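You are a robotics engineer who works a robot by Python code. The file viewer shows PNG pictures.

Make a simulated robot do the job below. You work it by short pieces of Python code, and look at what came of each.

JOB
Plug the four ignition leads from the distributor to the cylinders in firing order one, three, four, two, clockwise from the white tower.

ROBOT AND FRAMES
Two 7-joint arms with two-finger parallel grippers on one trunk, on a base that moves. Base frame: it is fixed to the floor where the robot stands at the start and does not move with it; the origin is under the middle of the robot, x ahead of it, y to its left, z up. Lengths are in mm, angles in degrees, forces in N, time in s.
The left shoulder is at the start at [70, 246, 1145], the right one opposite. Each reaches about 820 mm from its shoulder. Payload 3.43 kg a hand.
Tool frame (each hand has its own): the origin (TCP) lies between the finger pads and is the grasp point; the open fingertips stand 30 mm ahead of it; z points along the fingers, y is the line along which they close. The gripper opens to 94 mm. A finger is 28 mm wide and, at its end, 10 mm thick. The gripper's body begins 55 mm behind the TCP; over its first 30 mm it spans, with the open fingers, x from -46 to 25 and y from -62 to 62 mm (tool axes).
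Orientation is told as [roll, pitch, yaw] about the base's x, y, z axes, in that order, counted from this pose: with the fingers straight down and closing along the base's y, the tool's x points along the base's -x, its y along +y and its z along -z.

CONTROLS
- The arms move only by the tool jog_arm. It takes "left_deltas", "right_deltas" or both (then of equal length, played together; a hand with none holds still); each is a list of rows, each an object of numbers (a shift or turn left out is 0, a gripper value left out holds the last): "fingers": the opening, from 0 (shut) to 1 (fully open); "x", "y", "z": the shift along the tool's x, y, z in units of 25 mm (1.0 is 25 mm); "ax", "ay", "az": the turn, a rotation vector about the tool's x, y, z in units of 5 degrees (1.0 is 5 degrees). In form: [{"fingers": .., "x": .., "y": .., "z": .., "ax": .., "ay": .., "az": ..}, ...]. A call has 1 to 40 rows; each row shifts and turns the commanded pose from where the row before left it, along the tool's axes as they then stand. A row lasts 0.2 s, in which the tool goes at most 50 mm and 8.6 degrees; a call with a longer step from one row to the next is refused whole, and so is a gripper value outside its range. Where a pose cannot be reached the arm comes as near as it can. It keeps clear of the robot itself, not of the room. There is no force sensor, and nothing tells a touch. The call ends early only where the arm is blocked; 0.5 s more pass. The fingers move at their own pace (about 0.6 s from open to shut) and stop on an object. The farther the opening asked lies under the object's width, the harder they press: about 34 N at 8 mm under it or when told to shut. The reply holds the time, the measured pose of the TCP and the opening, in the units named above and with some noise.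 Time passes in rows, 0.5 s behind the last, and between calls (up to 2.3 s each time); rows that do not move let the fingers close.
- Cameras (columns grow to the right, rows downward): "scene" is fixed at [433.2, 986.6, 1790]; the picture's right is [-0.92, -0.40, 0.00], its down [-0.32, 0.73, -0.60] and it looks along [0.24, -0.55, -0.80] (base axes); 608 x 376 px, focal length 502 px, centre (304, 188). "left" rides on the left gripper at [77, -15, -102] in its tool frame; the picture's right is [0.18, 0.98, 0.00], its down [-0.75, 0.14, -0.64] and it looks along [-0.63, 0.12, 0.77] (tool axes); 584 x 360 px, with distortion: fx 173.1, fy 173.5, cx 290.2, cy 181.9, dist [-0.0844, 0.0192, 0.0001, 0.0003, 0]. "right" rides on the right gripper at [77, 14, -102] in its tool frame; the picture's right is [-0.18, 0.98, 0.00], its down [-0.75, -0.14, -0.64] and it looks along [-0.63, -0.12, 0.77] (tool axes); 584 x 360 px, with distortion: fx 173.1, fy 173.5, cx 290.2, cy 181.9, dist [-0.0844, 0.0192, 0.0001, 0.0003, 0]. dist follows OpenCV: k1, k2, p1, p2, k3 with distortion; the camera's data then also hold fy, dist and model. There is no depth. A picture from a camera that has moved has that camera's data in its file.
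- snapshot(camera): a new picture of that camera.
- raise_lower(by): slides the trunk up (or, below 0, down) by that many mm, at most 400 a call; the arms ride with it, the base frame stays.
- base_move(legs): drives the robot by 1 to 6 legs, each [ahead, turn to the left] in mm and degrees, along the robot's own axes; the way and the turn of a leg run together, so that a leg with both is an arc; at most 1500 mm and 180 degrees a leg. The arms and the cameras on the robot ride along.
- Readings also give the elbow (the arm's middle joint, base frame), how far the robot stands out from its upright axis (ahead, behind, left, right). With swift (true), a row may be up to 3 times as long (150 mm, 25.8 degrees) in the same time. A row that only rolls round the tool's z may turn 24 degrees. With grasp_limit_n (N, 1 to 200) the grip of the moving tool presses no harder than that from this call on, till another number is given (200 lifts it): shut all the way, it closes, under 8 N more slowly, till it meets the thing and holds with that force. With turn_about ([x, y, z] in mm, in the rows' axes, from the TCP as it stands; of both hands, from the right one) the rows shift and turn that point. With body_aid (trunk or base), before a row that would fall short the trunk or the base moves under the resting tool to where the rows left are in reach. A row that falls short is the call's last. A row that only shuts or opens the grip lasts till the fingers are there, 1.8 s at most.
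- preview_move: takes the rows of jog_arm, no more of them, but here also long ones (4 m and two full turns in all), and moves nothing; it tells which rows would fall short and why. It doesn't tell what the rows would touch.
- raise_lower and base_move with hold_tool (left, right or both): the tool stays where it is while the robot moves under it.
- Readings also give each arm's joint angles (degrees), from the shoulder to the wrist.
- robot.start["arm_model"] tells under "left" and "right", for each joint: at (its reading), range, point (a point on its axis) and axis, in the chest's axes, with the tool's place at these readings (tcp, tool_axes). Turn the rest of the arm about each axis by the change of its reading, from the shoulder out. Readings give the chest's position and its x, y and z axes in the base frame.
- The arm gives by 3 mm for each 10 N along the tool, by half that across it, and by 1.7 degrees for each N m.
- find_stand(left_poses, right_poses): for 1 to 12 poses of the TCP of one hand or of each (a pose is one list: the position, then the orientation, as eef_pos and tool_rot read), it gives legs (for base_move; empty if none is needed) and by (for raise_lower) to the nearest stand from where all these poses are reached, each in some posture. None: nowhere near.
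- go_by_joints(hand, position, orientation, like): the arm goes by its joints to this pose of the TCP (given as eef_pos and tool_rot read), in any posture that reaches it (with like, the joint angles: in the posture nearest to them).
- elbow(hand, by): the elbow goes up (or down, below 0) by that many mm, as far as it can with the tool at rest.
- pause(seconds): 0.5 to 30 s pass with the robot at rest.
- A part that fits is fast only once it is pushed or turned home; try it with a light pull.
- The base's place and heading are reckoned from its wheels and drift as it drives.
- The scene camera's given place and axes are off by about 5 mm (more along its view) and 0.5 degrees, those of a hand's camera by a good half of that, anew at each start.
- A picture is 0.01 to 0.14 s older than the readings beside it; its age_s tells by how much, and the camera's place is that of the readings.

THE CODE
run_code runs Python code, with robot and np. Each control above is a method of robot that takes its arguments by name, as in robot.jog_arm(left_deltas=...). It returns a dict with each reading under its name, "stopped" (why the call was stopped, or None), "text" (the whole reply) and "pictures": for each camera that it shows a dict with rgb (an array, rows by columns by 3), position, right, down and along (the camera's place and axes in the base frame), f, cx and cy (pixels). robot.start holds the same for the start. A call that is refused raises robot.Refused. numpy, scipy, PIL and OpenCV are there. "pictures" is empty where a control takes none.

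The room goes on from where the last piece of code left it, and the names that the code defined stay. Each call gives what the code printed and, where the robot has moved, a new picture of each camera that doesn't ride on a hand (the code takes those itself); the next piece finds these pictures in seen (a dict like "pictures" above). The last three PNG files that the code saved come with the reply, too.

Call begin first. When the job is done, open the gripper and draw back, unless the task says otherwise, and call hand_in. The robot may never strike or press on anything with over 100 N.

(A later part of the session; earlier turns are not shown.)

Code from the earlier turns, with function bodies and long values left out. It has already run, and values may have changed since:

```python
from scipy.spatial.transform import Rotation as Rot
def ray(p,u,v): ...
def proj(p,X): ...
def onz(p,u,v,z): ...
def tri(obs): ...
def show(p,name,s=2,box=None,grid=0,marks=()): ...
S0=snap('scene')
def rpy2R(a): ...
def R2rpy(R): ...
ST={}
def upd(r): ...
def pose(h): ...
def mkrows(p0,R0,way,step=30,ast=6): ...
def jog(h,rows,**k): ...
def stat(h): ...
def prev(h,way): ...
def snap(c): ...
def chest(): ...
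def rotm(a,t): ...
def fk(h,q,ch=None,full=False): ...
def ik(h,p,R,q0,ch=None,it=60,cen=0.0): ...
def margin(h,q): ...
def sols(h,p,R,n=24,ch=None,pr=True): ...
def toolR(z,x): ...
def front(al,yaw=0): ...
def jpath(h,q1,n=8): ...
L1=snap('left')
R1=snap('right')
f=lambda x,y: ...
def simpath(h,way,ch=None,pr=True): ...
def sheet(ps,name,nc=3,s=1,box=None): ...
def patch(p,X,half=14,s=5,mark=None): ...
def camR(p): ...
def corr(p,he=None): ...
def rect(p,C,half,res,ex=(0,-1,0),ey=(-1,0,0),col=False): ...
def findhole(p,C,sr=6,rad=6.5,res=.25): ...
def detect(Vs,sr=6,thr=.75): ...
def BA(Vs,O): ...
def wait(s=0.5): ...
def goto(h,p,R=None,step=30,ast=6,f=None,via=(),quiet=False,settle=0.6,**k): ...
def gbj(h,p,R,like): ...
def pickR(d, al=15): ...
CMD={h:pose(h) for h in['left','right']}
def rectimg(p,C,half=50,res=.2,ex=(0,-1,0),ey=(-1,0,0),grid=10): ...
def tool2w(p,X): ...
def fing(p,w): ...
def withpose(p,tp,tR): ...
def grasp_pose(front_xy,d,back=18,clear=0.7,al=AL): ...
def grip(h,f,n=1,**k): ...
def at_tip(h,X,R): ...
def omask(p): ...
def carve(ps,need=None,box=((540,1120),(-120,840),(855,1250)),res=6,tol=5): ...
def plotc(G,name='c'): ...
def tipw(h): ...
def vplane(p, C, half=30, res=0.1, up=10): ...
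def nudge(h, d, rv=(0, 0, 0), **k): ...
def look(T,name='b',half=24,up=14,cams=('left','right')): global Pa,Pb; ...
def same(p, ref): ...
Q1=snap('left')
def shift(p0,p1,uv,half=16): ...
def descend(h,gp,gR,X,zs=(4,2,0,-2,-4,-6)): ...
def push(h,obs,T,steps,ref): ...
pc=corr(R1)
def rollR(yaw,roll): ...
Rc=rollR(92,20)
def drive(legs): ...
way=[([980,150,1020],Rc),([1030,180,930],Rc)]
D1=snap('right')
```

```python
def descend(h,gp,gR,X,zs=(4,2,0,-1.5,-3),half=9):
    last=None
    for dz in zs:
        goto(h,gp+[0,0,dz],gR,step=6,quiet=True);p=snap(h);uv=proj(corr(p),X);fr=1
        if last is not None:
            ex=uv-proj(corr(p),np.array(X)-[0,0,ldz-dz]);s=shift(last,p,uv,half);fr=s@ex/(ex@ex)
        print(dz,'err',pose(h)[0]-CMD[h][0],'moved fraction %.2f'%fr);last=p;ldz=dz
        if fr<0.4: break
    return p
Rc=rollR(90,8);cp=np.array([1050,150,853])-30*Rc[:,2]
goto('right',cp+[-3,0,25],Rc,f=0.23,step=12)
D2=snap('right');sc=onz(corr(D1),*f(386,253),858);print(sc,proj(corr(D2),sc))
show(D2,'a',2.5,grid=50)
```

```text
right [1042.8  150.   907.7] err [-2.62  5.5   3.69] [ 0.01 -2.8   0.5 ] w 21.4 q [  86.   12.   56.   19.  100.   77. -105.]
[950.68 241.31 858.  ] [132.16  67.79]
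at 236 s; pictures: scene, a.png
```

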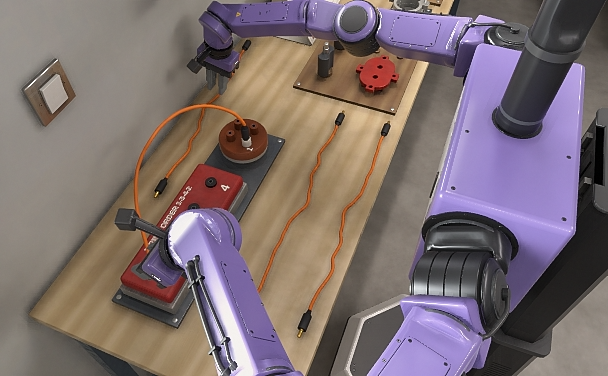

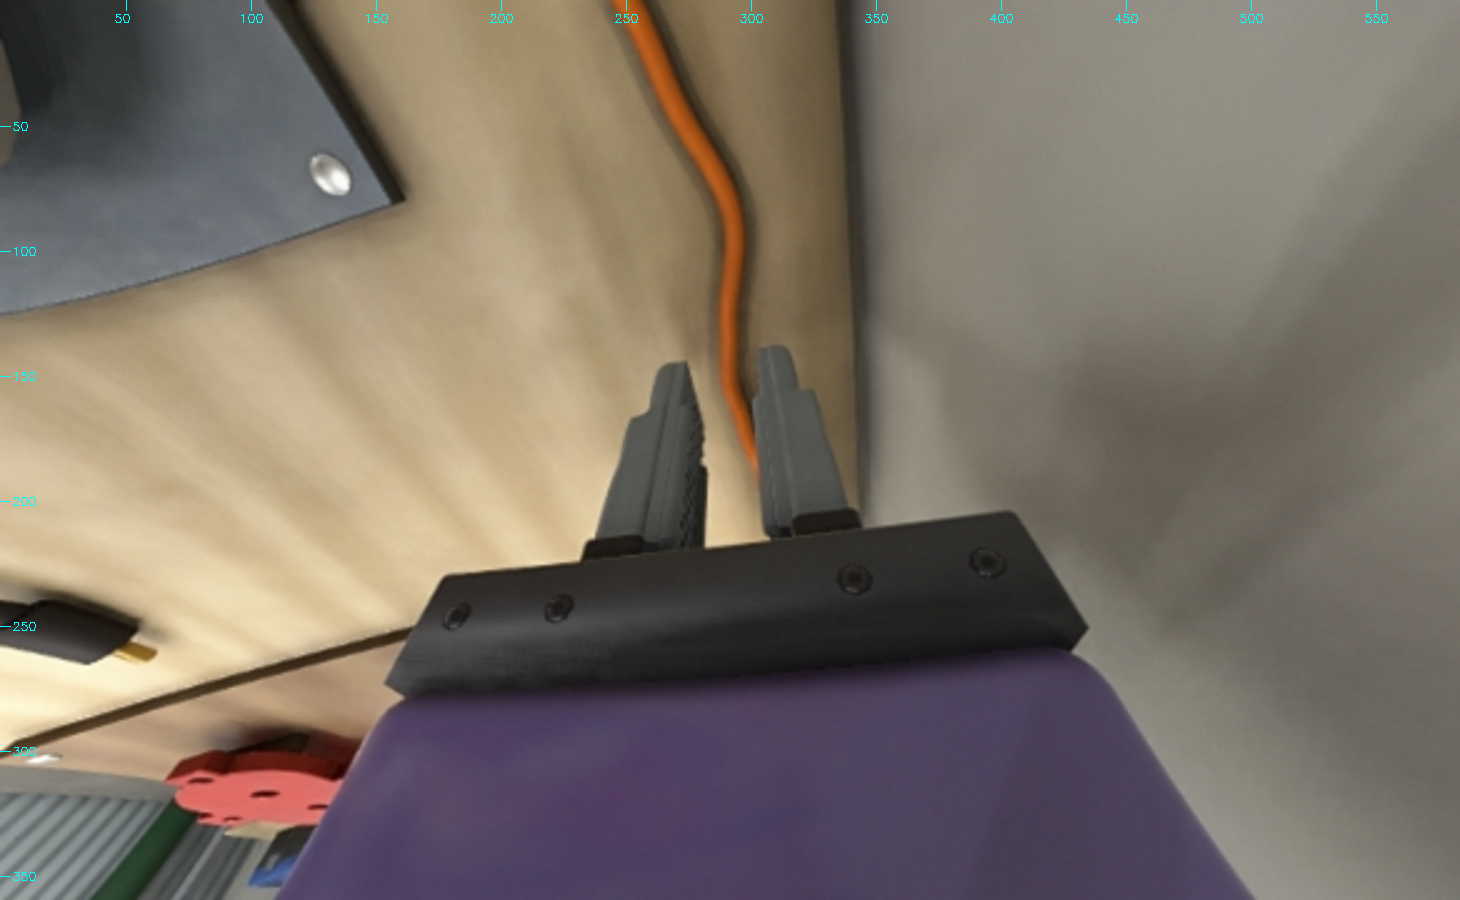

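```python
r=upd(robot.raise_lower(by=-85,hold_tool='both'));wait(.6);stat('right');stat('left');print(ST['chest position'])
for h in('left','right'): CMD[h]=pose(h)
goto('right',cp+[-1,0,20],Rc,step=6)
prev('right',[(cp+[0,0,-3],Rc)])
D2=snap('right');sheet([rectimg(D2,[1050,160,857],50,.2)],'b',1)
```

```text
right [1039.8, 156.0, 913.0] [10.8, 0.0, -89.5] w 21.4 q [98.4, 17.2, 52.7, 30.9, 98.5, 82.7, -102.2] el [672.7, 113.9, 1141.9]
left [802.7, 725.4, 1078.0] [-0.3, 40.3, 179.7] w 33.4 q [159.2, 69.6, 34.8, 124.2, 64.2, 70.5, 28.6] el [405.6, 921.0, 1215.3]
[303.2, 401.7, 1116.2]
right [1044.8  150.   902.7] err [-1.32  2.8   2.79] [ 0.4 -0.8 -0. ] w 21.4 q [  91.    8.   52.   10.  100.   91. -114.]
right hand would fall short: row 1 (row 1: the arm is stretched; short by 18.0 mm and 1.0 degrees; no clear posture reaches the last pose from here; it does with the base 100.0 mm ahead and 0.0 to the left; it does with the tool turned by [21.0, -21.0, 3.0] degrees about the base axes; with body_aid the robot looks for a place from which the rows are in reach)
at 240 s; pictures: scene, b.png
```

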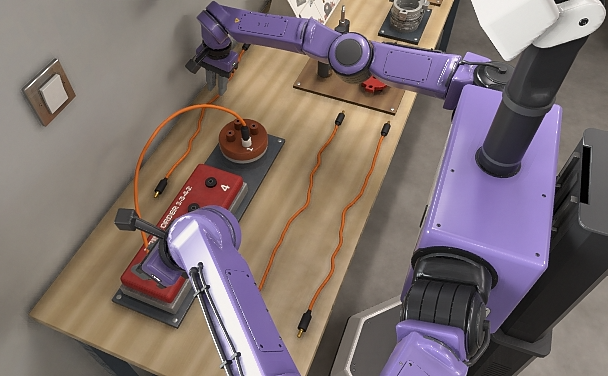

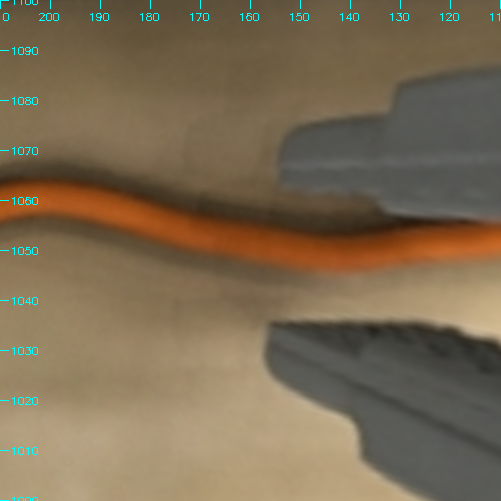

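```python
goto('right',[900,140,1080],rollR(90,10),via=[([1010,150,960],rollR(90,15))],step=20)
upd(robot.raise_lower(by=55));wait(.6)
for h in('left','right'): CMD[h]=pose(h)
way=[([740,790,1110],front(65,-10))]
if simpath('left',way): goto('left',*way[-1])
drive([[45,0]])
t,R=chest();sols('right',cp,Rc,8);
```

```text
right [ 900.  140. 1080.] err [-5.9  1.5  0.9] [-0.  -1.1  0. ] w 21.4 q [139.  44.  45.  87.  90.  92. -84.]
[ 740.  790. 1110.] True 13 [152.  89.  48. 122.  62. 100. -11.] el [ 371.  941. 1183.]
left [ 740.  790. 1110.] err [0.3 0.1 0.7] [ 0.14 -0.23 -0.32] w 33.4 q [162.  89.  37. 122.  63.  99. -11.]
STOPPED: stopped in leg 1: the robot was blocked (the scanner: something stands in an arm's way); the commanded pose is now the measured one
[309.1, 399.6, 3.5] [311.8, 400.9, 1167.6]
at 251 s; pictures: scene
```

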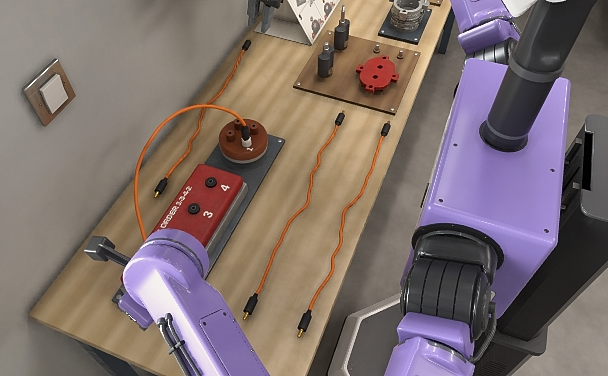

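```python
Rr=front(55,0)
def rake_pose(x,y,z): return np.array([x,y,z])-Rr@np.array([-14,0,30.])
way=[([930,150,1050],front(70,20)),(rake_pose(1060,150,900),Rr),(rake_pose(1068,150,870),Rr),(rake_pose(1068,150,851),Rr),(rake_pose(980,150,851),Rr)]
if simpath('right',way): goto('right',*way[2],via=way[:2],step=20,ast=5)
D3=snap('right');show(D3,'a',2.5,grid=50)
print(proj(corr(D3),[1050,150,857]),proj(corr(D3),[1068,150,855]),proj(corr(D3),[1102,150,855]))
```

```text
[ 930.  150. 1050.] True 33 [121.  53.  58.  92.  80.  76.  -4.] el [ 583.  -46. 1255.]
[1054.  150.  933.] True 55 [98. 37. 62. 67. 69. 49. 30.] el [ 652.   21. 1188.]
[1062.  150.  903.] True 58 [93. 35. 63. 61. 69. 46. 29.] el [ 659.   33. 1169.]
[1062.  150.  884.] True 57 [91. 34. 63. 60. 69. 44. 30.] el [ 661.   37. 1159.]
[974. 150. 884.] True 55 [100.  48.  56.  89.  50.  48.  51.] el [ 620.  -26. 1187.]
right [1062.3  150.   902.6] err [-1.36  0.9   0.1 ] [0.08 0.1  0.16] w 21.4 q [99. 31. 50. 62. 80. 40. 31.]
[298.01 185.09] [295.54 167.  ] [290.52 132.77]
at 257 s; pictures: scene, a.png
```

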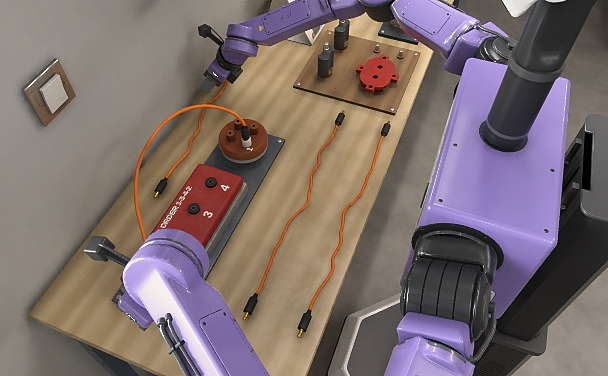

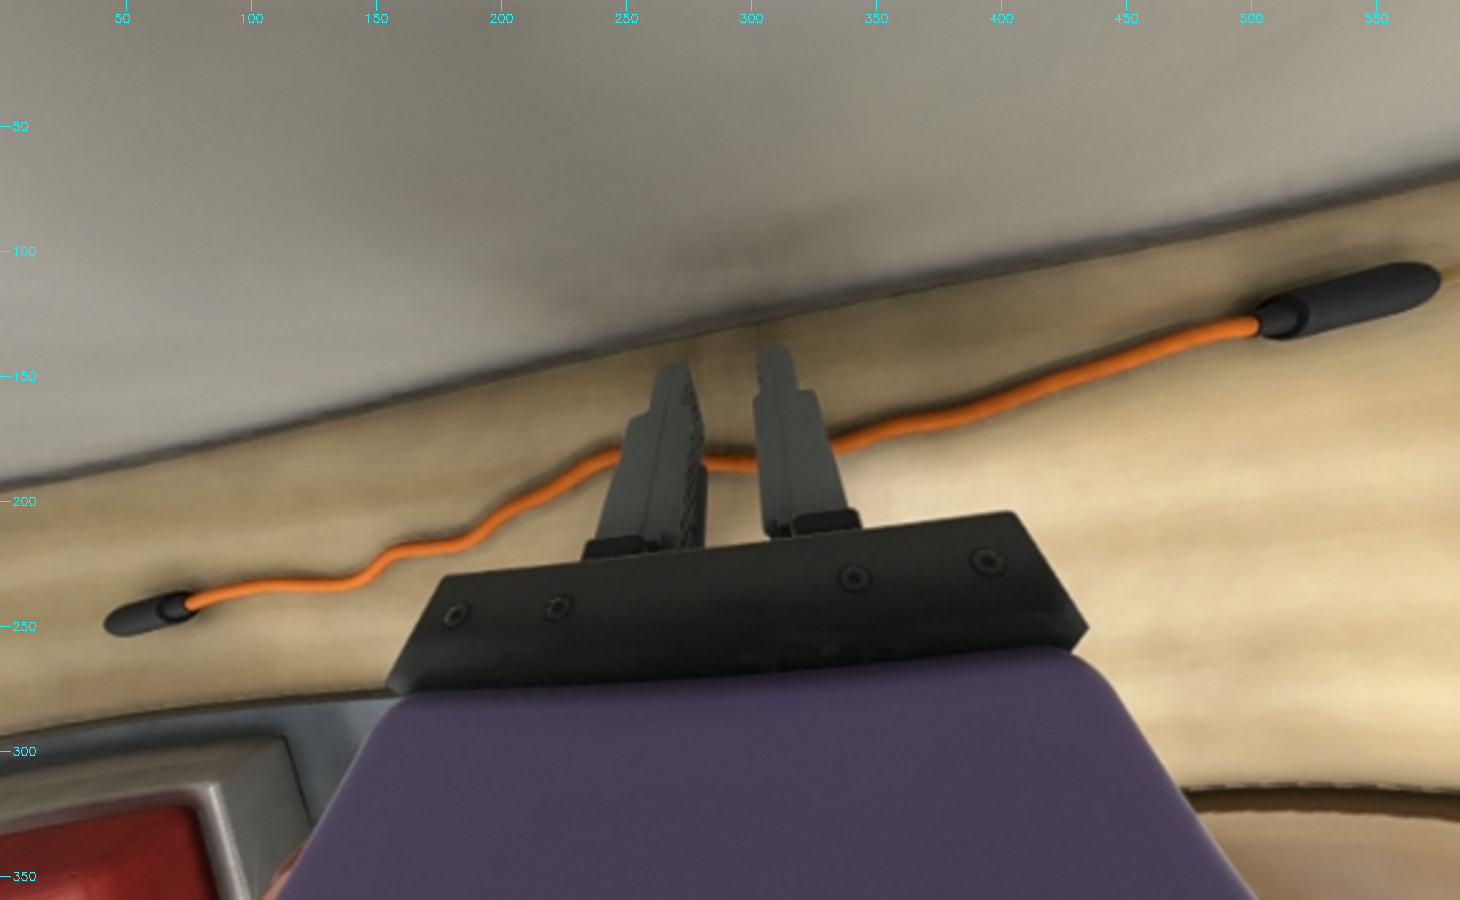

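```python
goto('right',*way[3],step=6)
goto('right',rake_pose(985,150,851.5),Rr,step=8)
D4=snap('right');show(D4,'a',2.5,grid=50)
```

```text
right [1062.3  150.   883.6] err [-0.06  1.4  -0.3 ] [0.08 0.1  0.16] w 21.4 q [97. 30. 50. 60. 80. 38. 32.]
right [979.3 150.  884.1] err [-1.56 -0.5  -0.  ] [0.08 0.2  0.16] w 21.4 q [109.  41.  41.  88.  59.  39.  58.]
at 262 s; pictures: scene, a.png
```

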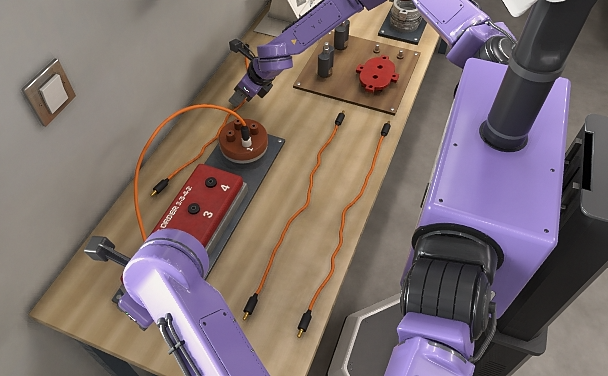

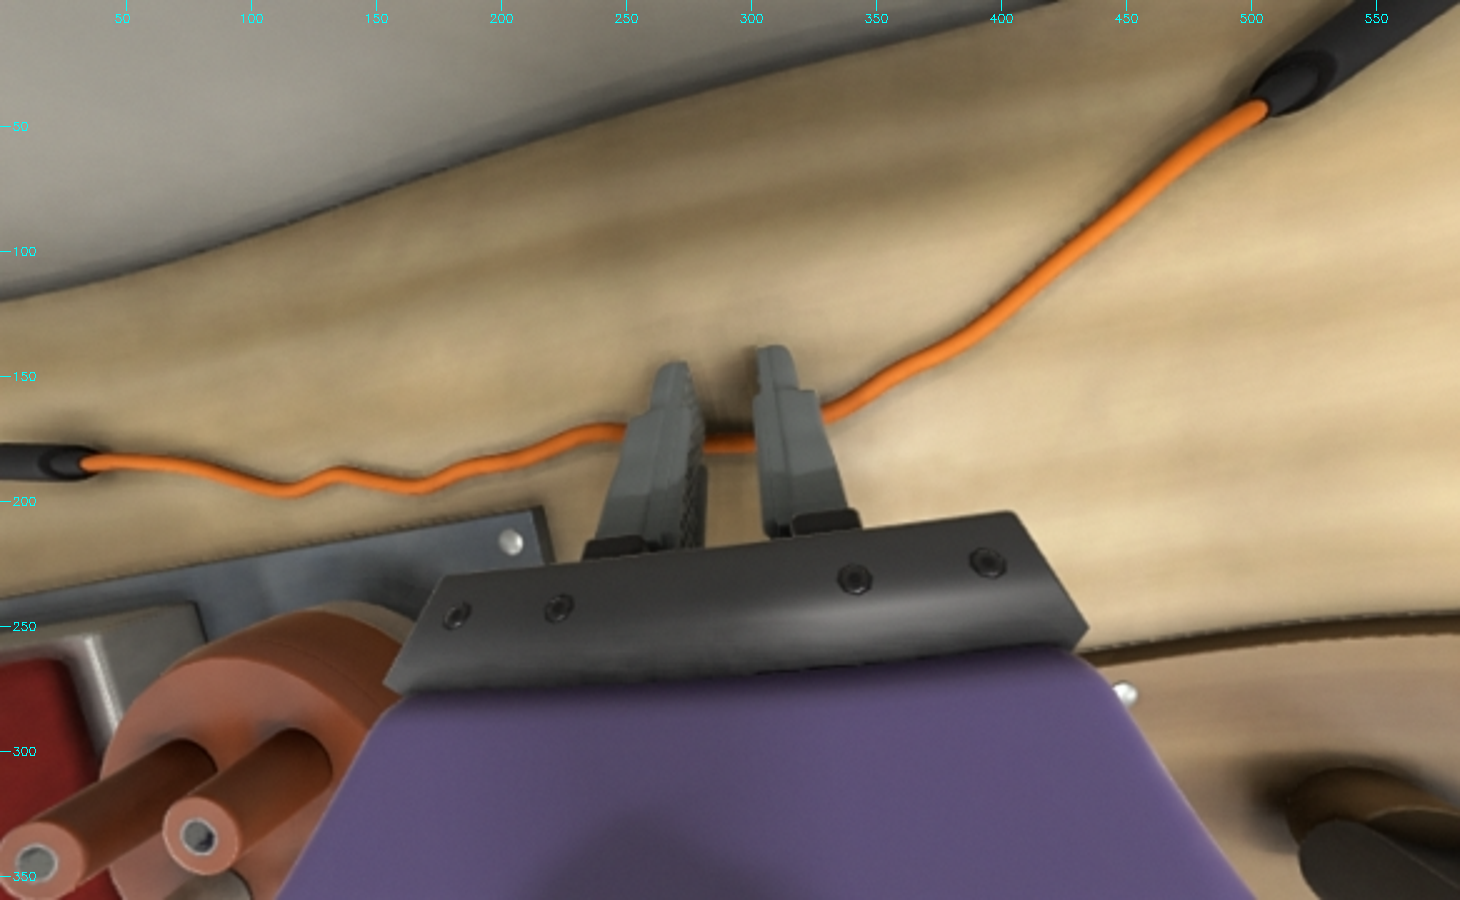

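```python
Rc=rollR(90,4)
way=[(rake_pose(1003,150,856),Rr),(rake_pose(1003,150,900),Rr),([975,160,950],front(80,45)),([980,175,925],Rc)]
if simpath('right',way): goto('right',*way[-1],via=way[:-1],step=15,ast=5,f=0.3)
D5=snap('right');show(D5,'a',2,grid=50);sheet([rectimg(D5,[985,180,857],50,.2)],'b',1)
```

```text
[997. 150. 889.] True 61 [107.  39.  43.  83.  63.  38.  53.] el [ 639.    6. 1218.]
[997. 150. 933.] True 57 [113.  41.  43.  86.  67.  43.  47.] el [ 629.   -2. 1237.]
[975. 160. 950.] True 57 [108.  36.  52.  66.  98.  74. -42.] el [ 648.   25. 1226.]
[980. 175. 925.] True 52 [103.  29.  54.  59.  92.  80. -86.] el [ 666.   59. 1210.]
right [980. 175. 925.] err [-0.1  1.   0.2] [0.1 0.1 0. ] w 28.2 q [104.  27.  49.  59.  97.  78. -86.]
at 268 s; pictures: scene, a.png, b.png
```

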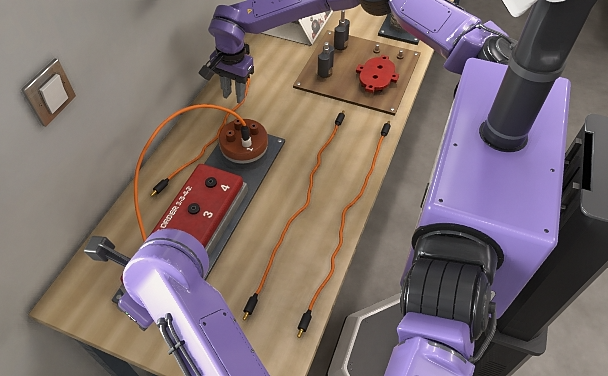

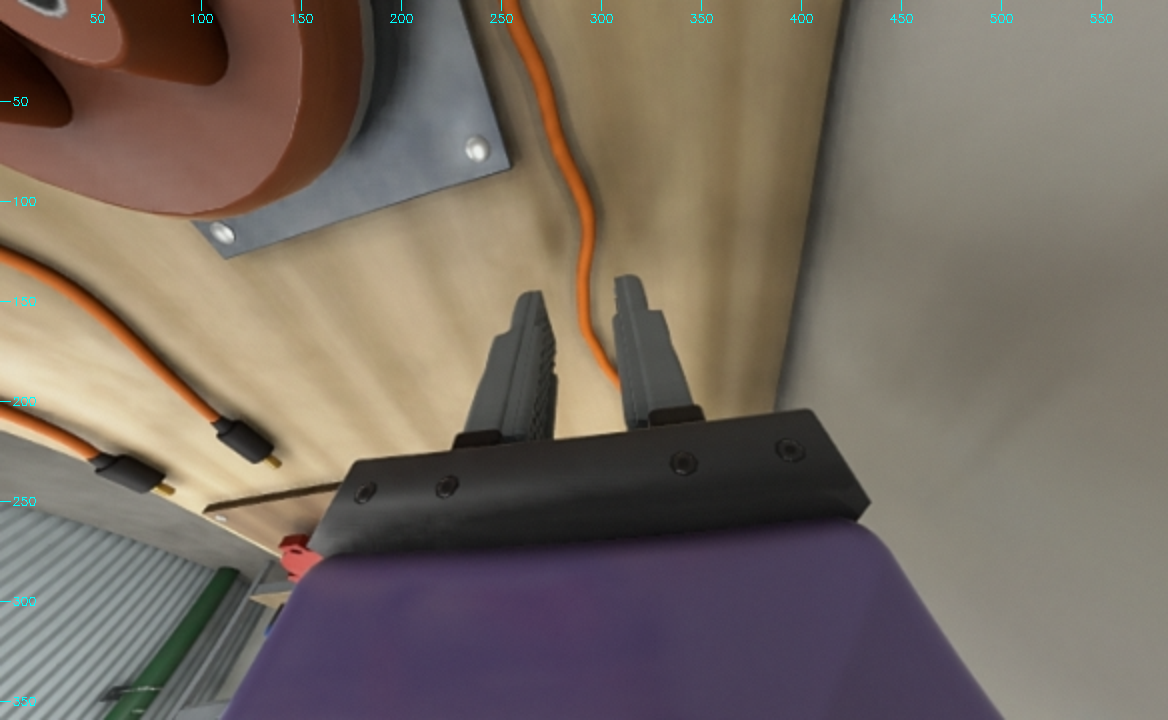

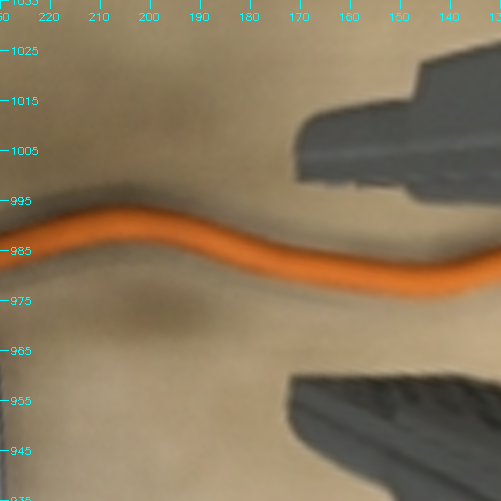

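```python
Rc=rollR(88,2);cp=np.array([989,198,851.3])-30*Rc[:,2]
goto('right',cp+[0,0,20],Rc,step=12)
sc=onz(corr(D5),238,74,858)
D6=descend('right',cp,Rc,sc,zs=(3,1.5,0,-1.5,-3))
grip('right',0,grasp_limit_n=20)
D7=snap('right')
p,R=CMD['right'];goto('right',p+[0,0,50],R,step=10)
D8=snap('right');sheet([D6,D7,D8],'a',3,4,(230,90,360,220))
```

```text
right [988.  198.  901.3] err [-1.75 -0.44 -1.18] [ 0.2  -0.01 -0.1 ] w 28.2 q [ 99.  21.  50.  51.  98.  79. -86.]
3 err [ 0.95 -1.14  0.02] moved fraction 1.00
1.5 err [-0.55  0.16 -0.48] moved fraction 1.34
0 err [-1.75  0.96 -0.68] moved fraction 1.13
-1.5 err [-1.75  0.96  0.72] moved fraction 0.01
right width 6.2
right [988.  198.  929.8] err [-2.15 -0.84 -1.18] [ 0.11  0.2  -0.3 ] w 6.2 q [102.  22.  50.  52.  98.  82. -87.]
at 278 s; pictures: scene, a.png
```

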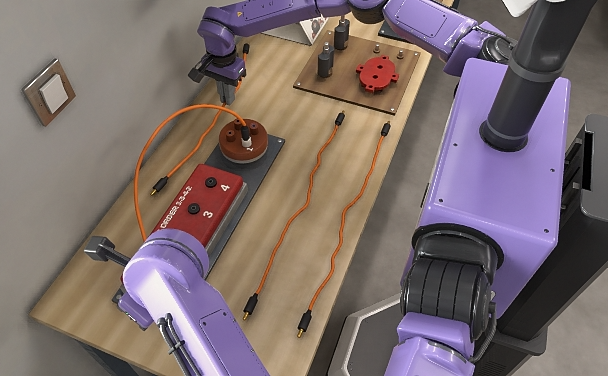

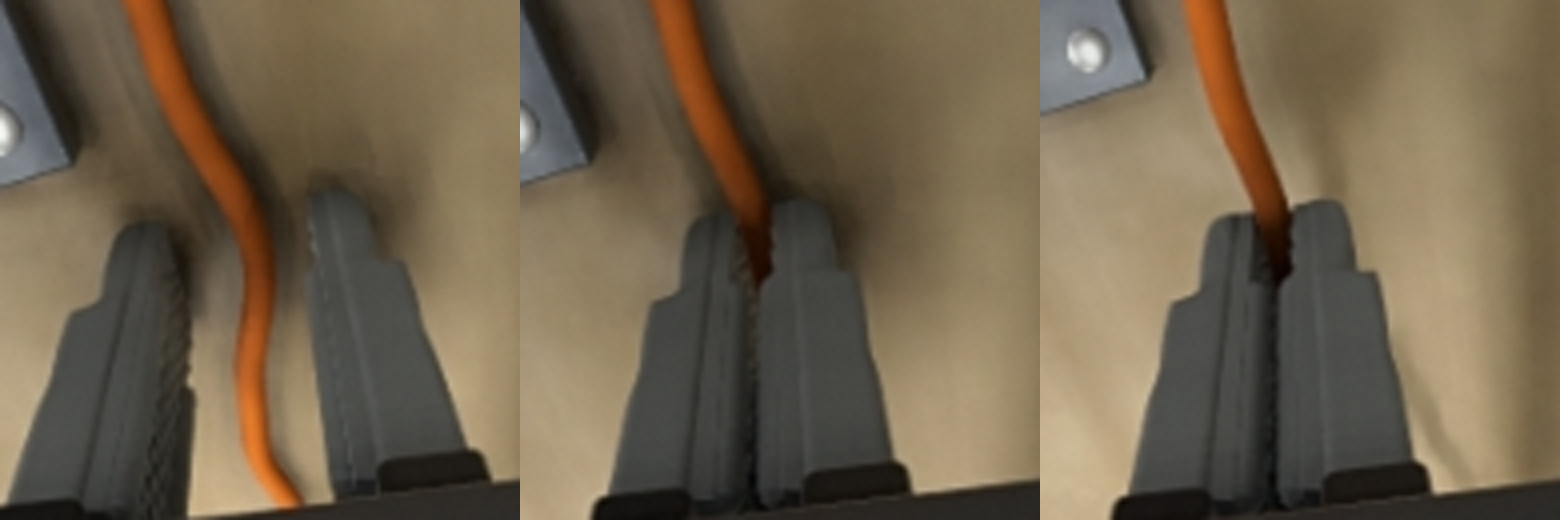

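```python
way=[([985,180,1020],rollR(88,6)),([985,160,1100],rollR(88,12))]
if simpath('right',way): goto('right',*way[-1],via=way[:-1],step=12)
wait(1);show(snap('scene'),'a',3,(100,0,400,250));show(snap('left'),'b',2)
```

```text
[ 985.  180. 1020.] True 48 [114.  28.  51.  60.  93.  88. -87.] el [ 655.   61. 1258.]
[ 985.  160. 1100.] True 48 [122.  32.  53.  64.  89.  91. -88.] el [ 633.   40. 1289.]
STOPPED: stopped in row 13 (right hand): the arm was blocked; the commanded pose is now the measured one
time_s: 281.2
left_eef_pos: [752.4, 790.7, 1108.1]
left_tool_rot: [-0.2, 24.9, 169.6]
left_grip_width: 33.4
left_joint angles: [162.3, 88.7, 37.4, 121.7, 62.8, 98.9, -10.9]
left_elbow: [377.3, 942.1, 1184.0]
right_eef_pos: [982.3, 171.4, 1041.6]
right_tool_rot: [6.9, -0.9, -91.6]
right_grip_width: 6.2
right_joint angles: [118.7, 28.6, 47.6, 63.1, 95.6, 87.2, -87.7]
right_elbow: [649.4, 53.8, 1280.6]
right joints allow a turn about the tool's z of: [260.0, -80.0]
trunk travel left (down, up): [-746.0, 94.0]
robot x, y, heading: [309.3, 399.6, 3.5]
stands out: [699.0, 272.0, 602.0, 443.0]
chest position: [314.9, 400.9, 1168.7]
chest axes: [[0.9981, 0.0616, -0.0033], [-0.0616, 0.9981, 0.0], [0.0033, 0.0002, 1.0]]
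stopped in row 13 (right hand): the arm was blocked; the commanded pose is now the measured one
right [ 985.  160. 1100.] err [ -3.2  11.2 -58.6] [-0.44  4.92  0.27] w 6.2 q [119.  28.  48.  63.  96.  87. -88.]
at 283 s; pictures: scene, a.png, b.png
```

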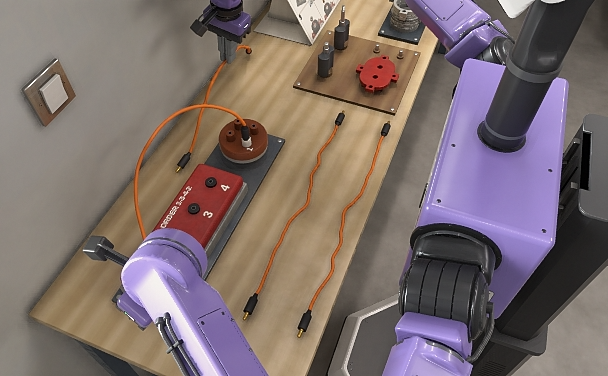

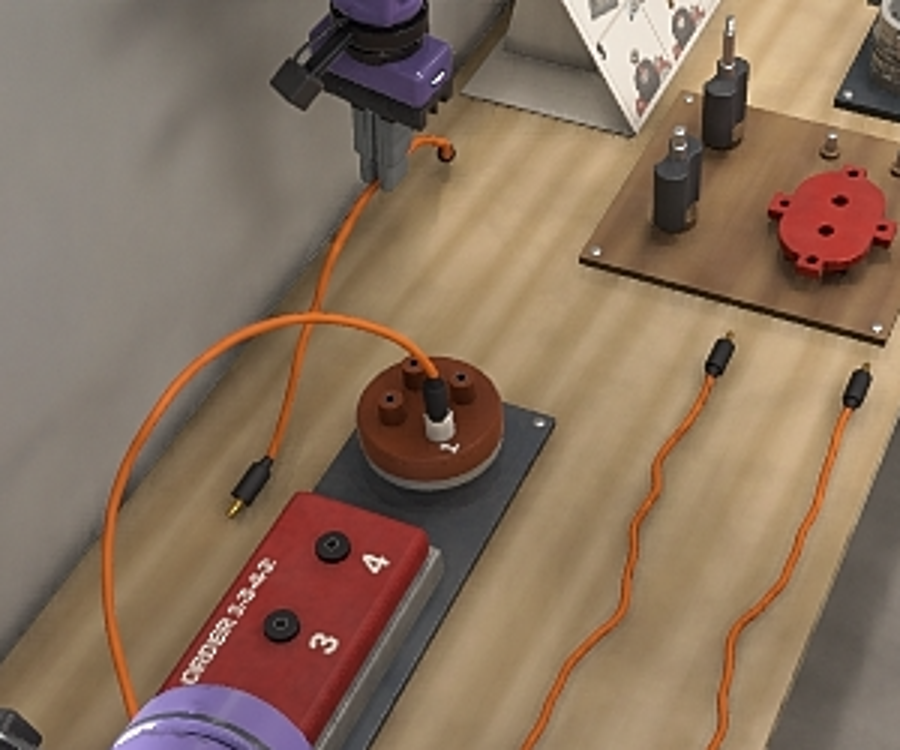

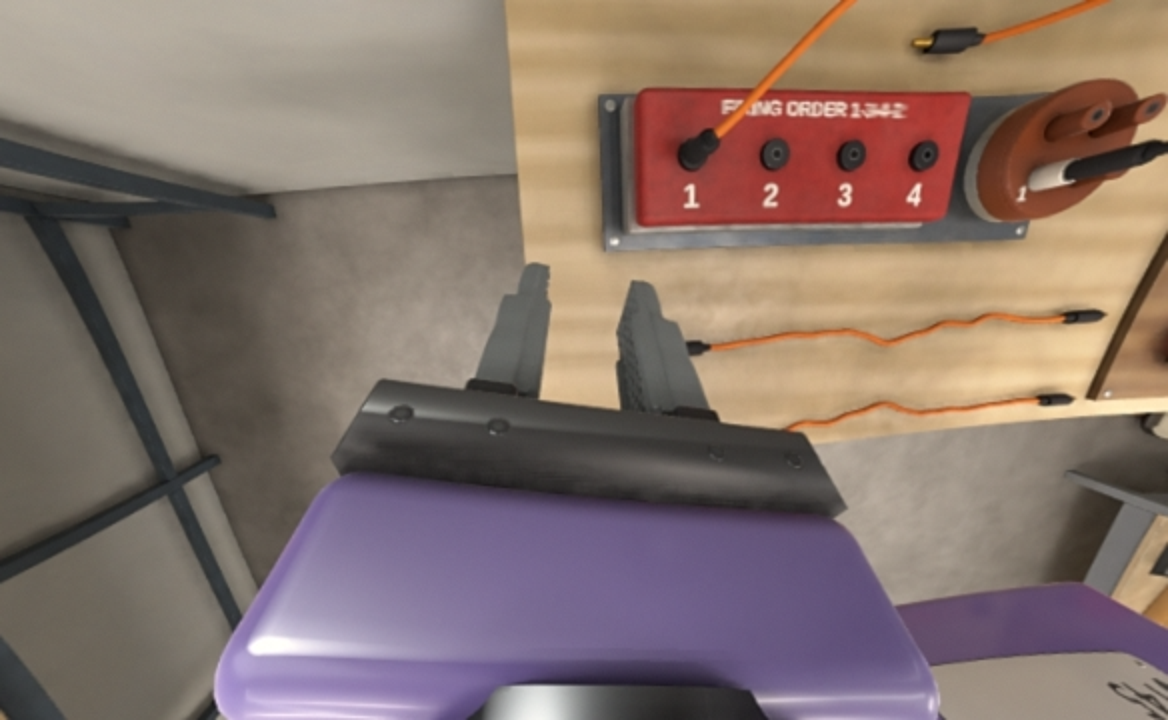

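```python
p,R=CMD['right'];goto('right',p+[0,0,-25],R,step=8);print(ST['chest axes'],ST['chest position'])
way=[([760,760,1100],front(30,-20)),([800,720,1180],front(-15,-30))]
simpath('left',way)
show(snap('right'),'b',2)
```

```text
right [ 981.8  171.2 1016.4] err [-1.3  0.9  2.4] [-0.01 -0.3   0.  ] w 6.2 q [116.  29.  48.  64.  95.  84. -86.]
[[0.9981, 0.0615, -0.0002], [-0.0615, 0.9981, 0.0], [0.0002, 0.0, 1.0]] [312.2, 400.6, 1168.5]
[ 760.  760. 1100.] True 8 [139. 113.  53. 136.  64.  57.  -9.] el [ 305.  924. 1089.]
[ 800.  720. 1180.] True 7 [163. 122.  22. 130. 119.  12. -56.] el [ 336.  899. 1021.]
at 285 s; pictures: scene, b.png
```

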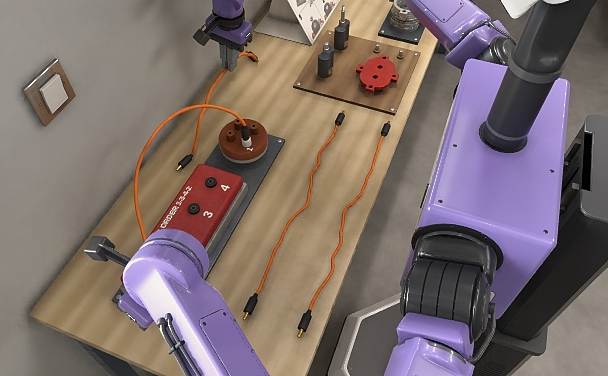

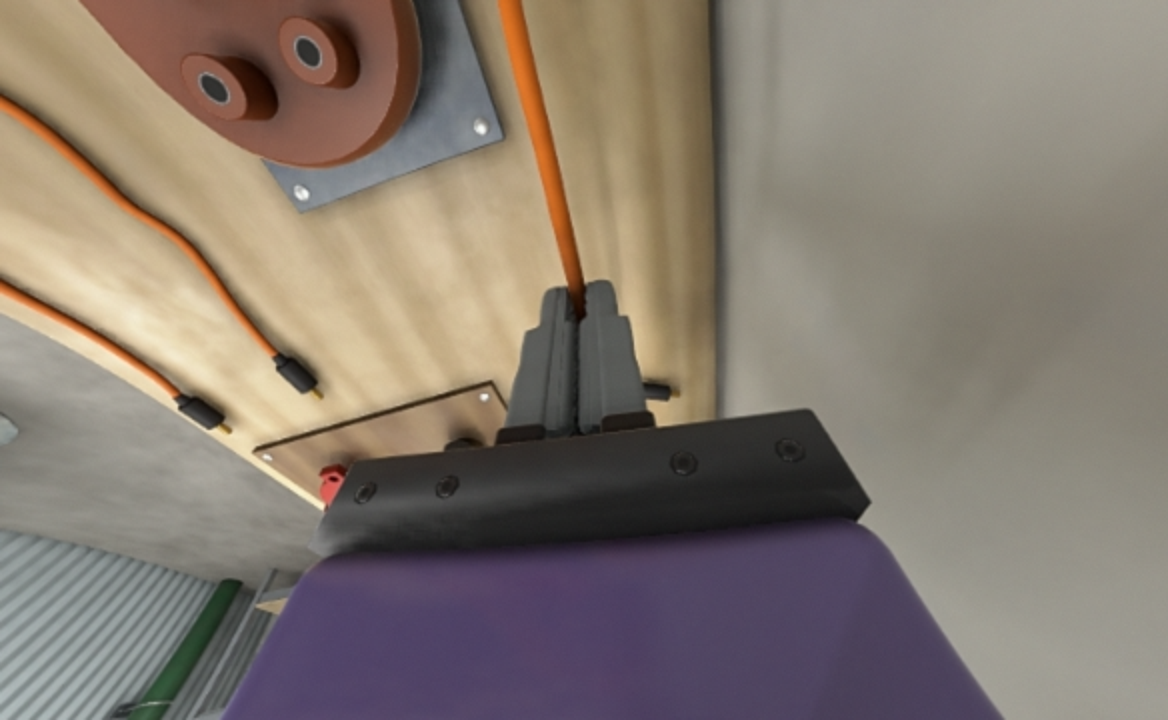

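```python
for u,v in[(0,0),(100,0),(160,0),(220,0)]:
    o,d=ray(S0,u,v);print((u,v),[np.round(o+d*(x-o[0])/d[0]) for x in(950,1110)])
Rv=front(-5,-50)
ss=sols('left',[740,730,1200],Rv,16)
way=[([760,770,1130],front(45,-50)),([740,730,1200],Rv)]
simpath('left',way);prev('left',way)
```

```text
(0, 0) [array([ 950.,  659., 1468.]), array([1110.,  557., 1369.])]
(100, 0) [array([ 950.,  521., 1389.]), array([1110.,  377., 1264.])]
(160, 0) [array([ 950.,  400., 1319.]), array([1110.,  218., 1173.])]
(220, 0) [array([ 950.,  228., 1219.]), array([1110.,   -7., 1042.])]
   [ -40.   66. -128.  126.  -14.  -44.  125.] m 18 elbow [ 302.  921. 1082.]
   [105. 108.  80. 126.   9. -41. 104.] m 18 elbow [ 289.  930. 1147.]
   [ 154.   -4.  -43.  126. -135.  145.  160.] m 12 elbow [ 513.  661. 1420.]
   [  35.   -6. -136.  126.  -47. -141. -158.] m 11 elbow [550. 652. 942.]
   [126. 111.  63. 126. 155.  42. -86.] m 9 elbow [ 294.  927. 1113.]
   [  47.  114.  127.  126. -158.   47. -127.] m 6 elbow [ 292.  921. 1247.]
   [ 167.   12.  -36.  126.  129. -115.   74.] m 3 elbow [ 448.  734. 1436.]
[ 760.  770. 1130.] True 18 [136.  94.  62. 114.  95.  82. -56.] el [ 361.  942. 1161.]
[ 740.  730. 1200.] True 18 [141. 114.  52. 126. 142.  44. -77.] el [ 302.  920. 1080.]
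every row is in reach
at 285 s; pictures: scene
```

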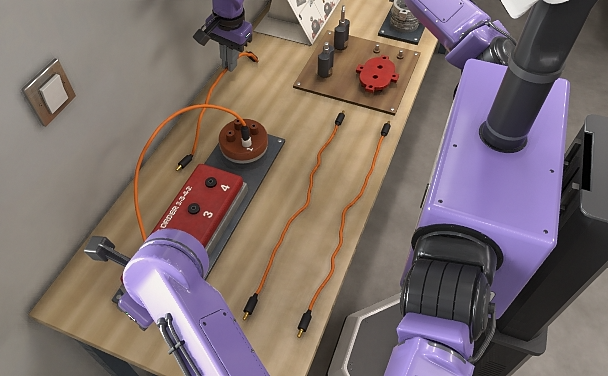

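```python
goto('left',*way[-1],via=way[:-1],step=20,ast=4)
U1=snap('left');show(U1,'a',2.5,grid=50)
```

```text
left [ 740.  730. 1200.] err [0.5 1.2 0. ] [ 0.02 -0.02  0.  ] w 33.4 q [153. 119.  44. 126. 130.  48. -69.]
at 291 s; pictures: scene, a.png
```

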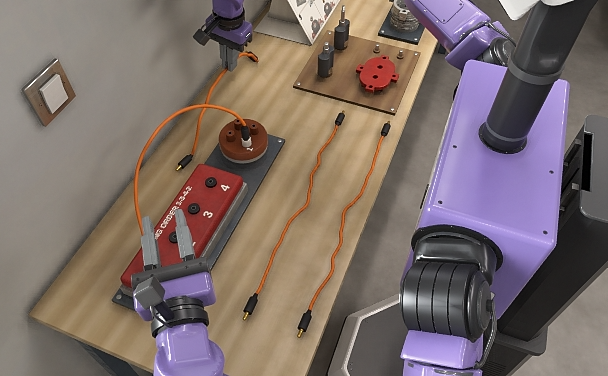

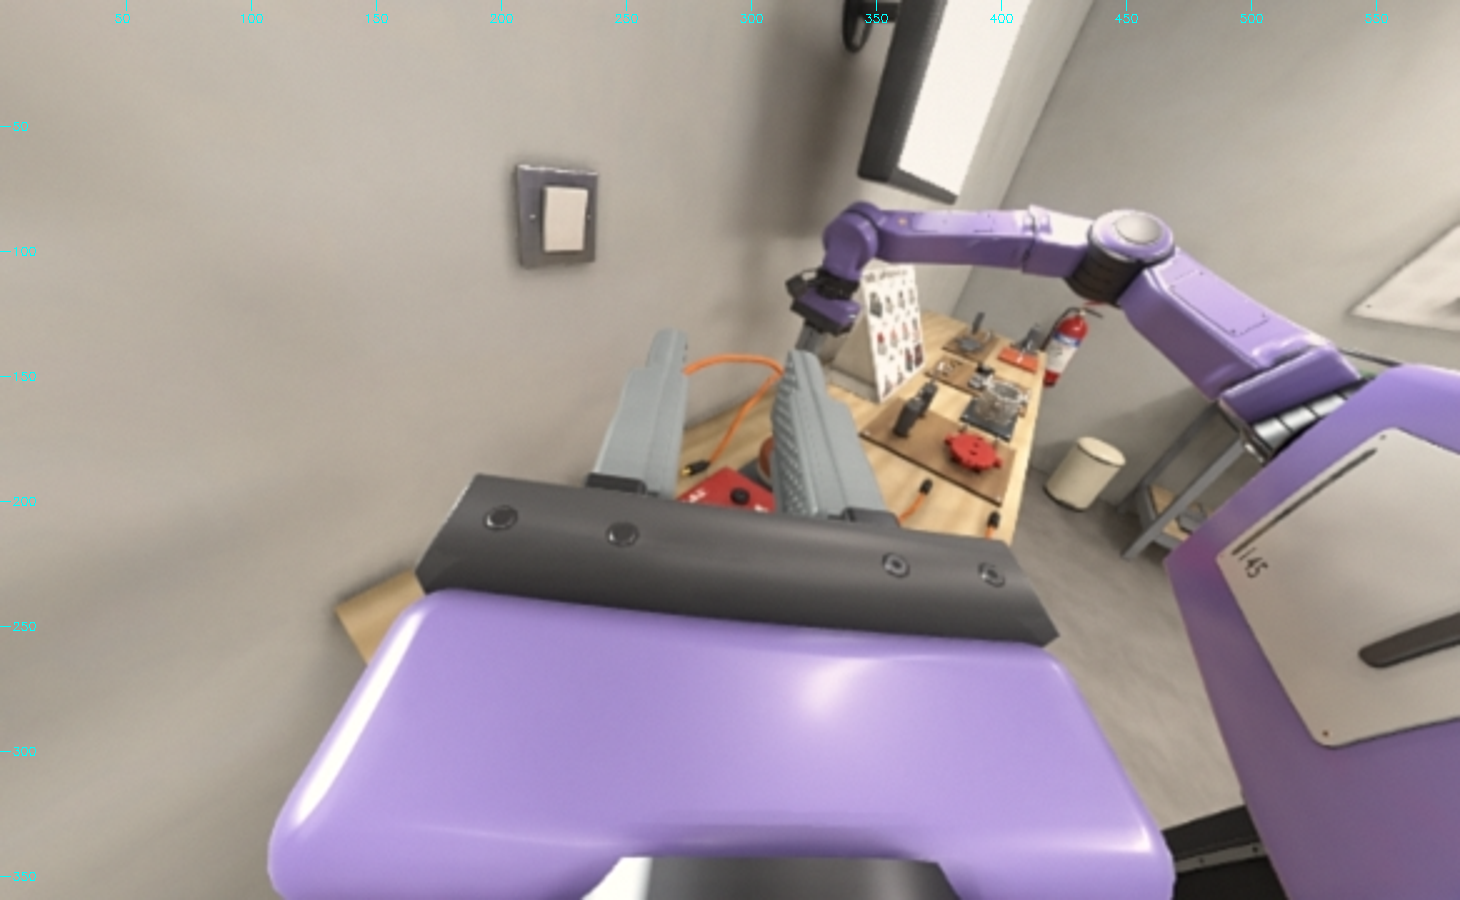

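```python
pc=corr(U1)
for n,uv in [('near bottom back',(859,176)),('near bottom front',(888,181)),('far bottom',(956,203)),('wrist top',(860,202))]:
    o,d=ray(pc,*f(*uv));print(n,[np.round(o+d*(y-o[1])/d[1]) for y in(250,200,150,100,-500)])
print(fk('right',ST['right_joint angles'],None,True)[2][5])
goto('left',[690,730,1200],front(-5,-50),step=15)
U2=snap('left');sheet([U1,U2],'a',2,4,(300,0,460,130))
```

```text
near bottom back [array([ 945.,  250., 1284.]), array([ 968.,  200., 1286.]), array([ 990.,  150., 1287.]), array([1013.,  100., 1289.]), array([1288., -500., 1309.])]
near bottom front [array([ 907.,  250., 1285.]), array([ 926.,  200., 1287.]), array([ 946.,  150., 1289.]), array([ 965.,  100., 1291.]), array([1200., -500., 1312.])]
far bottom [array([ 822.,  250., 1279.]), array([ 834.,  200., 1280.]), array([ 847.,  150., 1282.]), array([ 859.,  100., 1283.]), array([1006., -500., 1298.])]
wrist top [array([ 934.,  250., 1257.]), array([ 955.,  200., 1256.]), array([ 977.,  150., 1255.]), array([ 999.,  100., 1255.]), array([1262., -500., 1246.])]
[ 956.28  174.77 1207.4 ]
left [ 690.  730. 1200.] err [ 0.3 -1.  -0.9] [ 0.01 -0.01  0.  ] w 33.4 q [146. 129.  54. 134. 125.  55. -66.]
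at 293 s; pictures: scene, a.png
```

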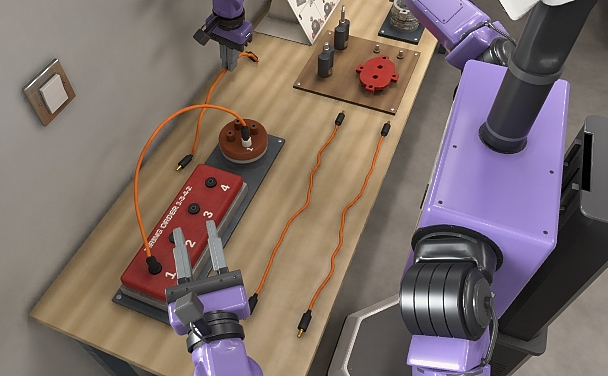

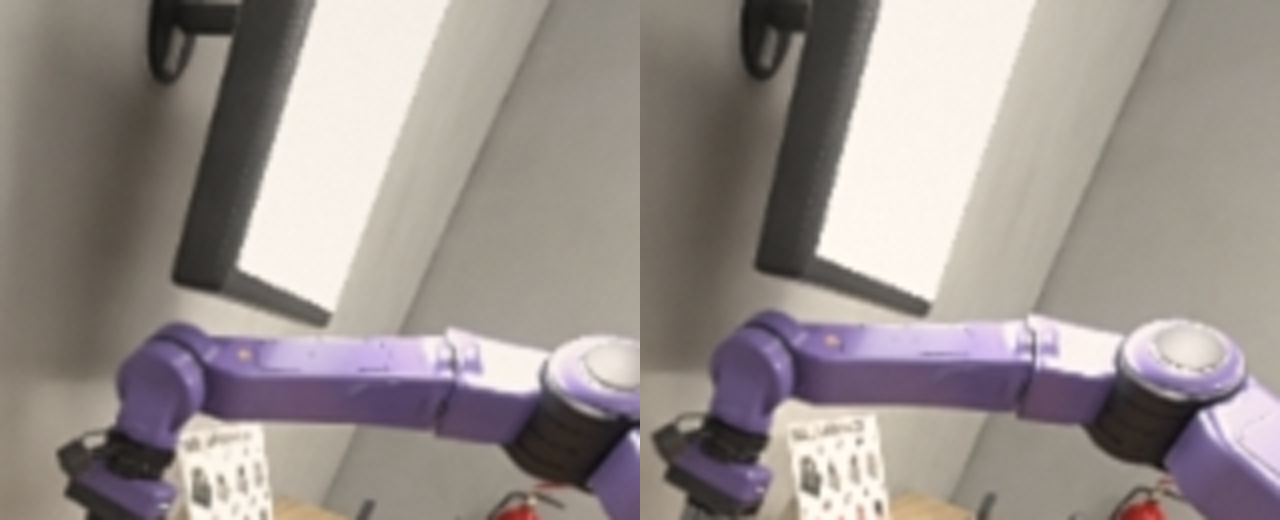

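```python
print(tri([(corr(U1),300+222/4,288/4),(corr(U2),300+(806-640)/4,275/4)]))
def tipP(X,R): return (np.array(X,float)-30*R[:,2],R)
way=[tipP([965,160,990],rollR(88,25)),tipP([945,140,1060],rollR(88,40)),tipP([920,120,1150],rollR(88,45))]
if simpath('right',way): goto('right',*way[-1],via=way[:-1],step=12,ast=3,f=None)
wait(1);show(snap('scene'),'a',3,(100,0,400,250));show(snap('left'),'b',4,(230,20,500,230))
```

```text
(array([ 929.34,  187.29, 1289.2 ]), [[0.1, -0.4], [-0.1, 0.3]])
[ 952.  160. 1017.] True 44 [126.  44.  45.  92.  79.  63. -58.] el [ 601.  -13. 1279.]
[ 926.  141. 1083.] True 30 [140.  56.  41. 109.  62.  62. -46.] el [ 544.  -60. 1287.]
[ 899.  121. 1171.] True 23 [147.  65.  49. 113.  59.  75. -57.] el [ 507.  -87. 1274.]
right [ 898.8  120.7 1171.2] err [-2.5   1.76  3.29] [ 0.19 -0.31  0.2 ] w 6.2 q [155.  62.  40. 114.  64.  70. -54.]
at 300 s; pictures: scene, a.png, b.png
```

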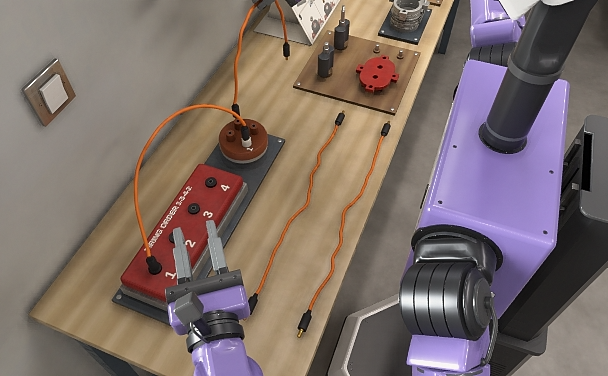

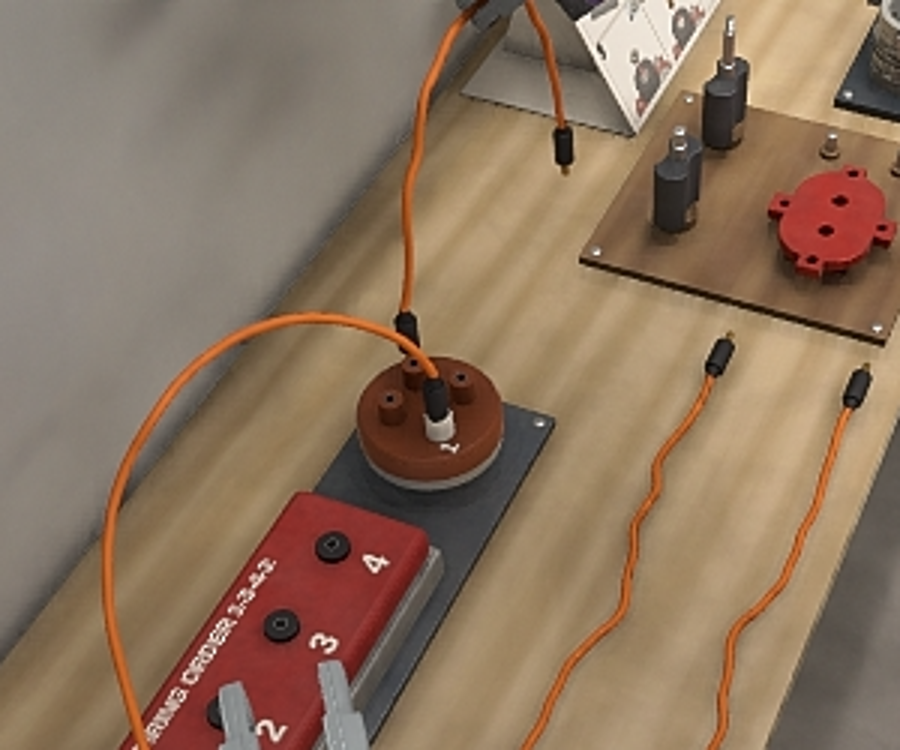

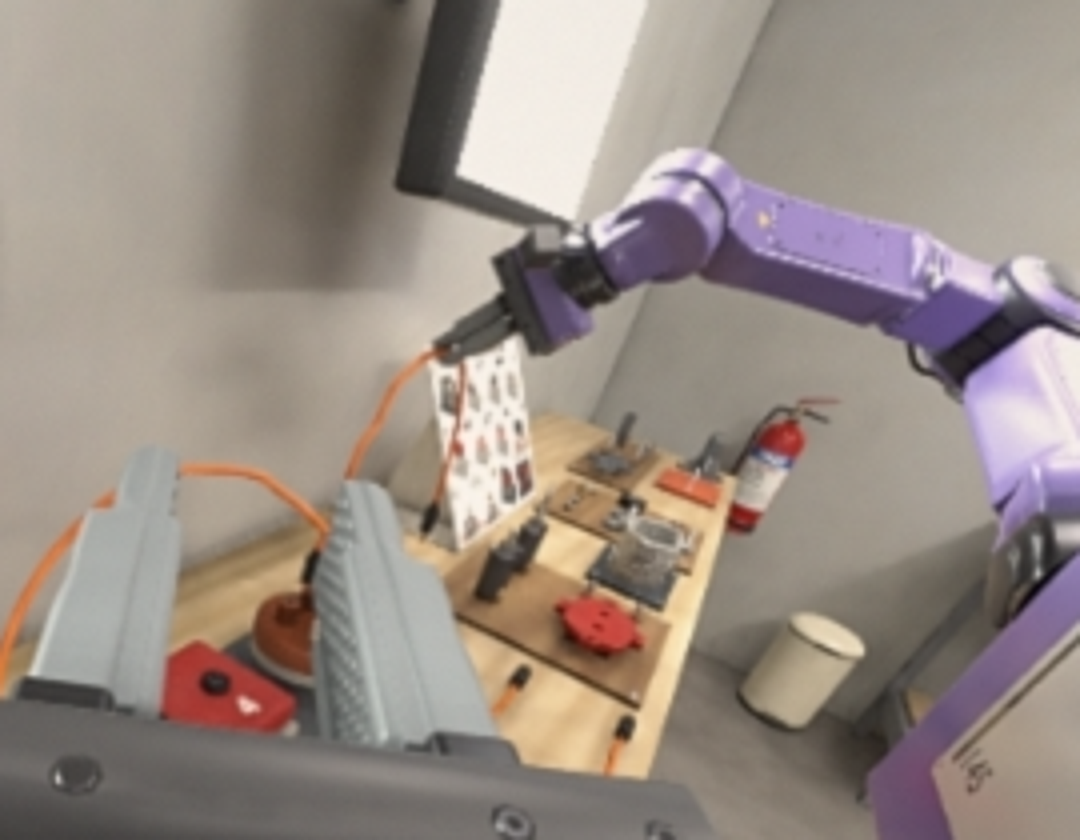

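```python
way=[tipP([885,115,1200],rollR(88,45)),tipP([850,120,1270],rollR(88,40)),tipP([780,160,1280],rollR(88,35)),tipP([765,330,1230],rollR(90,25))]
simpath('right',way);prev('right',way)
```

```text
[ 864.  116. 1221.] True 13 [157.  67.  48. 115.  62.  83. -63.] el [ 482.  -94. 1280.]
[ 831.  121. 1293.] True 12 [158.  63.  59. 108.  66. 101. -76.] el [ 484.  -83. 1300.]
[ 763.  161. 1305.] True 13 [157.  63.  70. 114.  66. 116. -75.] el [ 483.  -80. 1306.]
[ 752.  330. 1257.] True 20 [137.  37.  86. 108.  70. 116. -55.] el [ 578.   19. 1345.]
every row is in reach
at 301 s; pictures: scene
```

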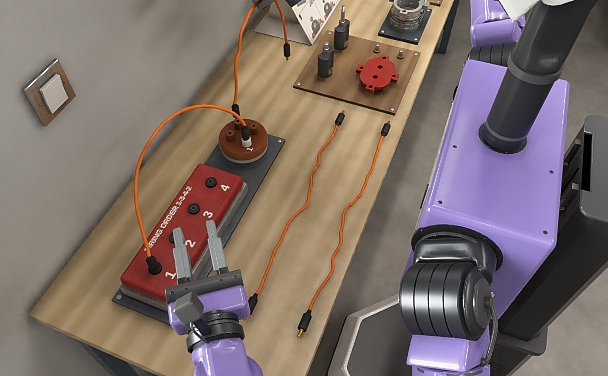

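```python
goto('right',*way[-1],via=way[:-1],step=12,ast=3)
goto('right',*tipP([768,330,1160],rollR(92,5)),step=12,ast=3)
wait(1);show(snap('scene'),'a',3,(150,0,450,300));show(snap('right'),'b',2)
```

```text
right [ 752.3  330.  1257.2] err [-2.62  1.3   0.81] [ 0.1 -0.5  0.1] w 6.2 q [142.  37.  81. 108.  75. 111. -53.]
right [ 765.4  329.9 1189.9] err [-1.49  1.49  1.61] [ 0.01 -0.2   0.1 ] w 6.2 q [132.  34.  77. 101.  84. 114. -62.]
at 314 s; pictures: scene, a.png, b.png
```

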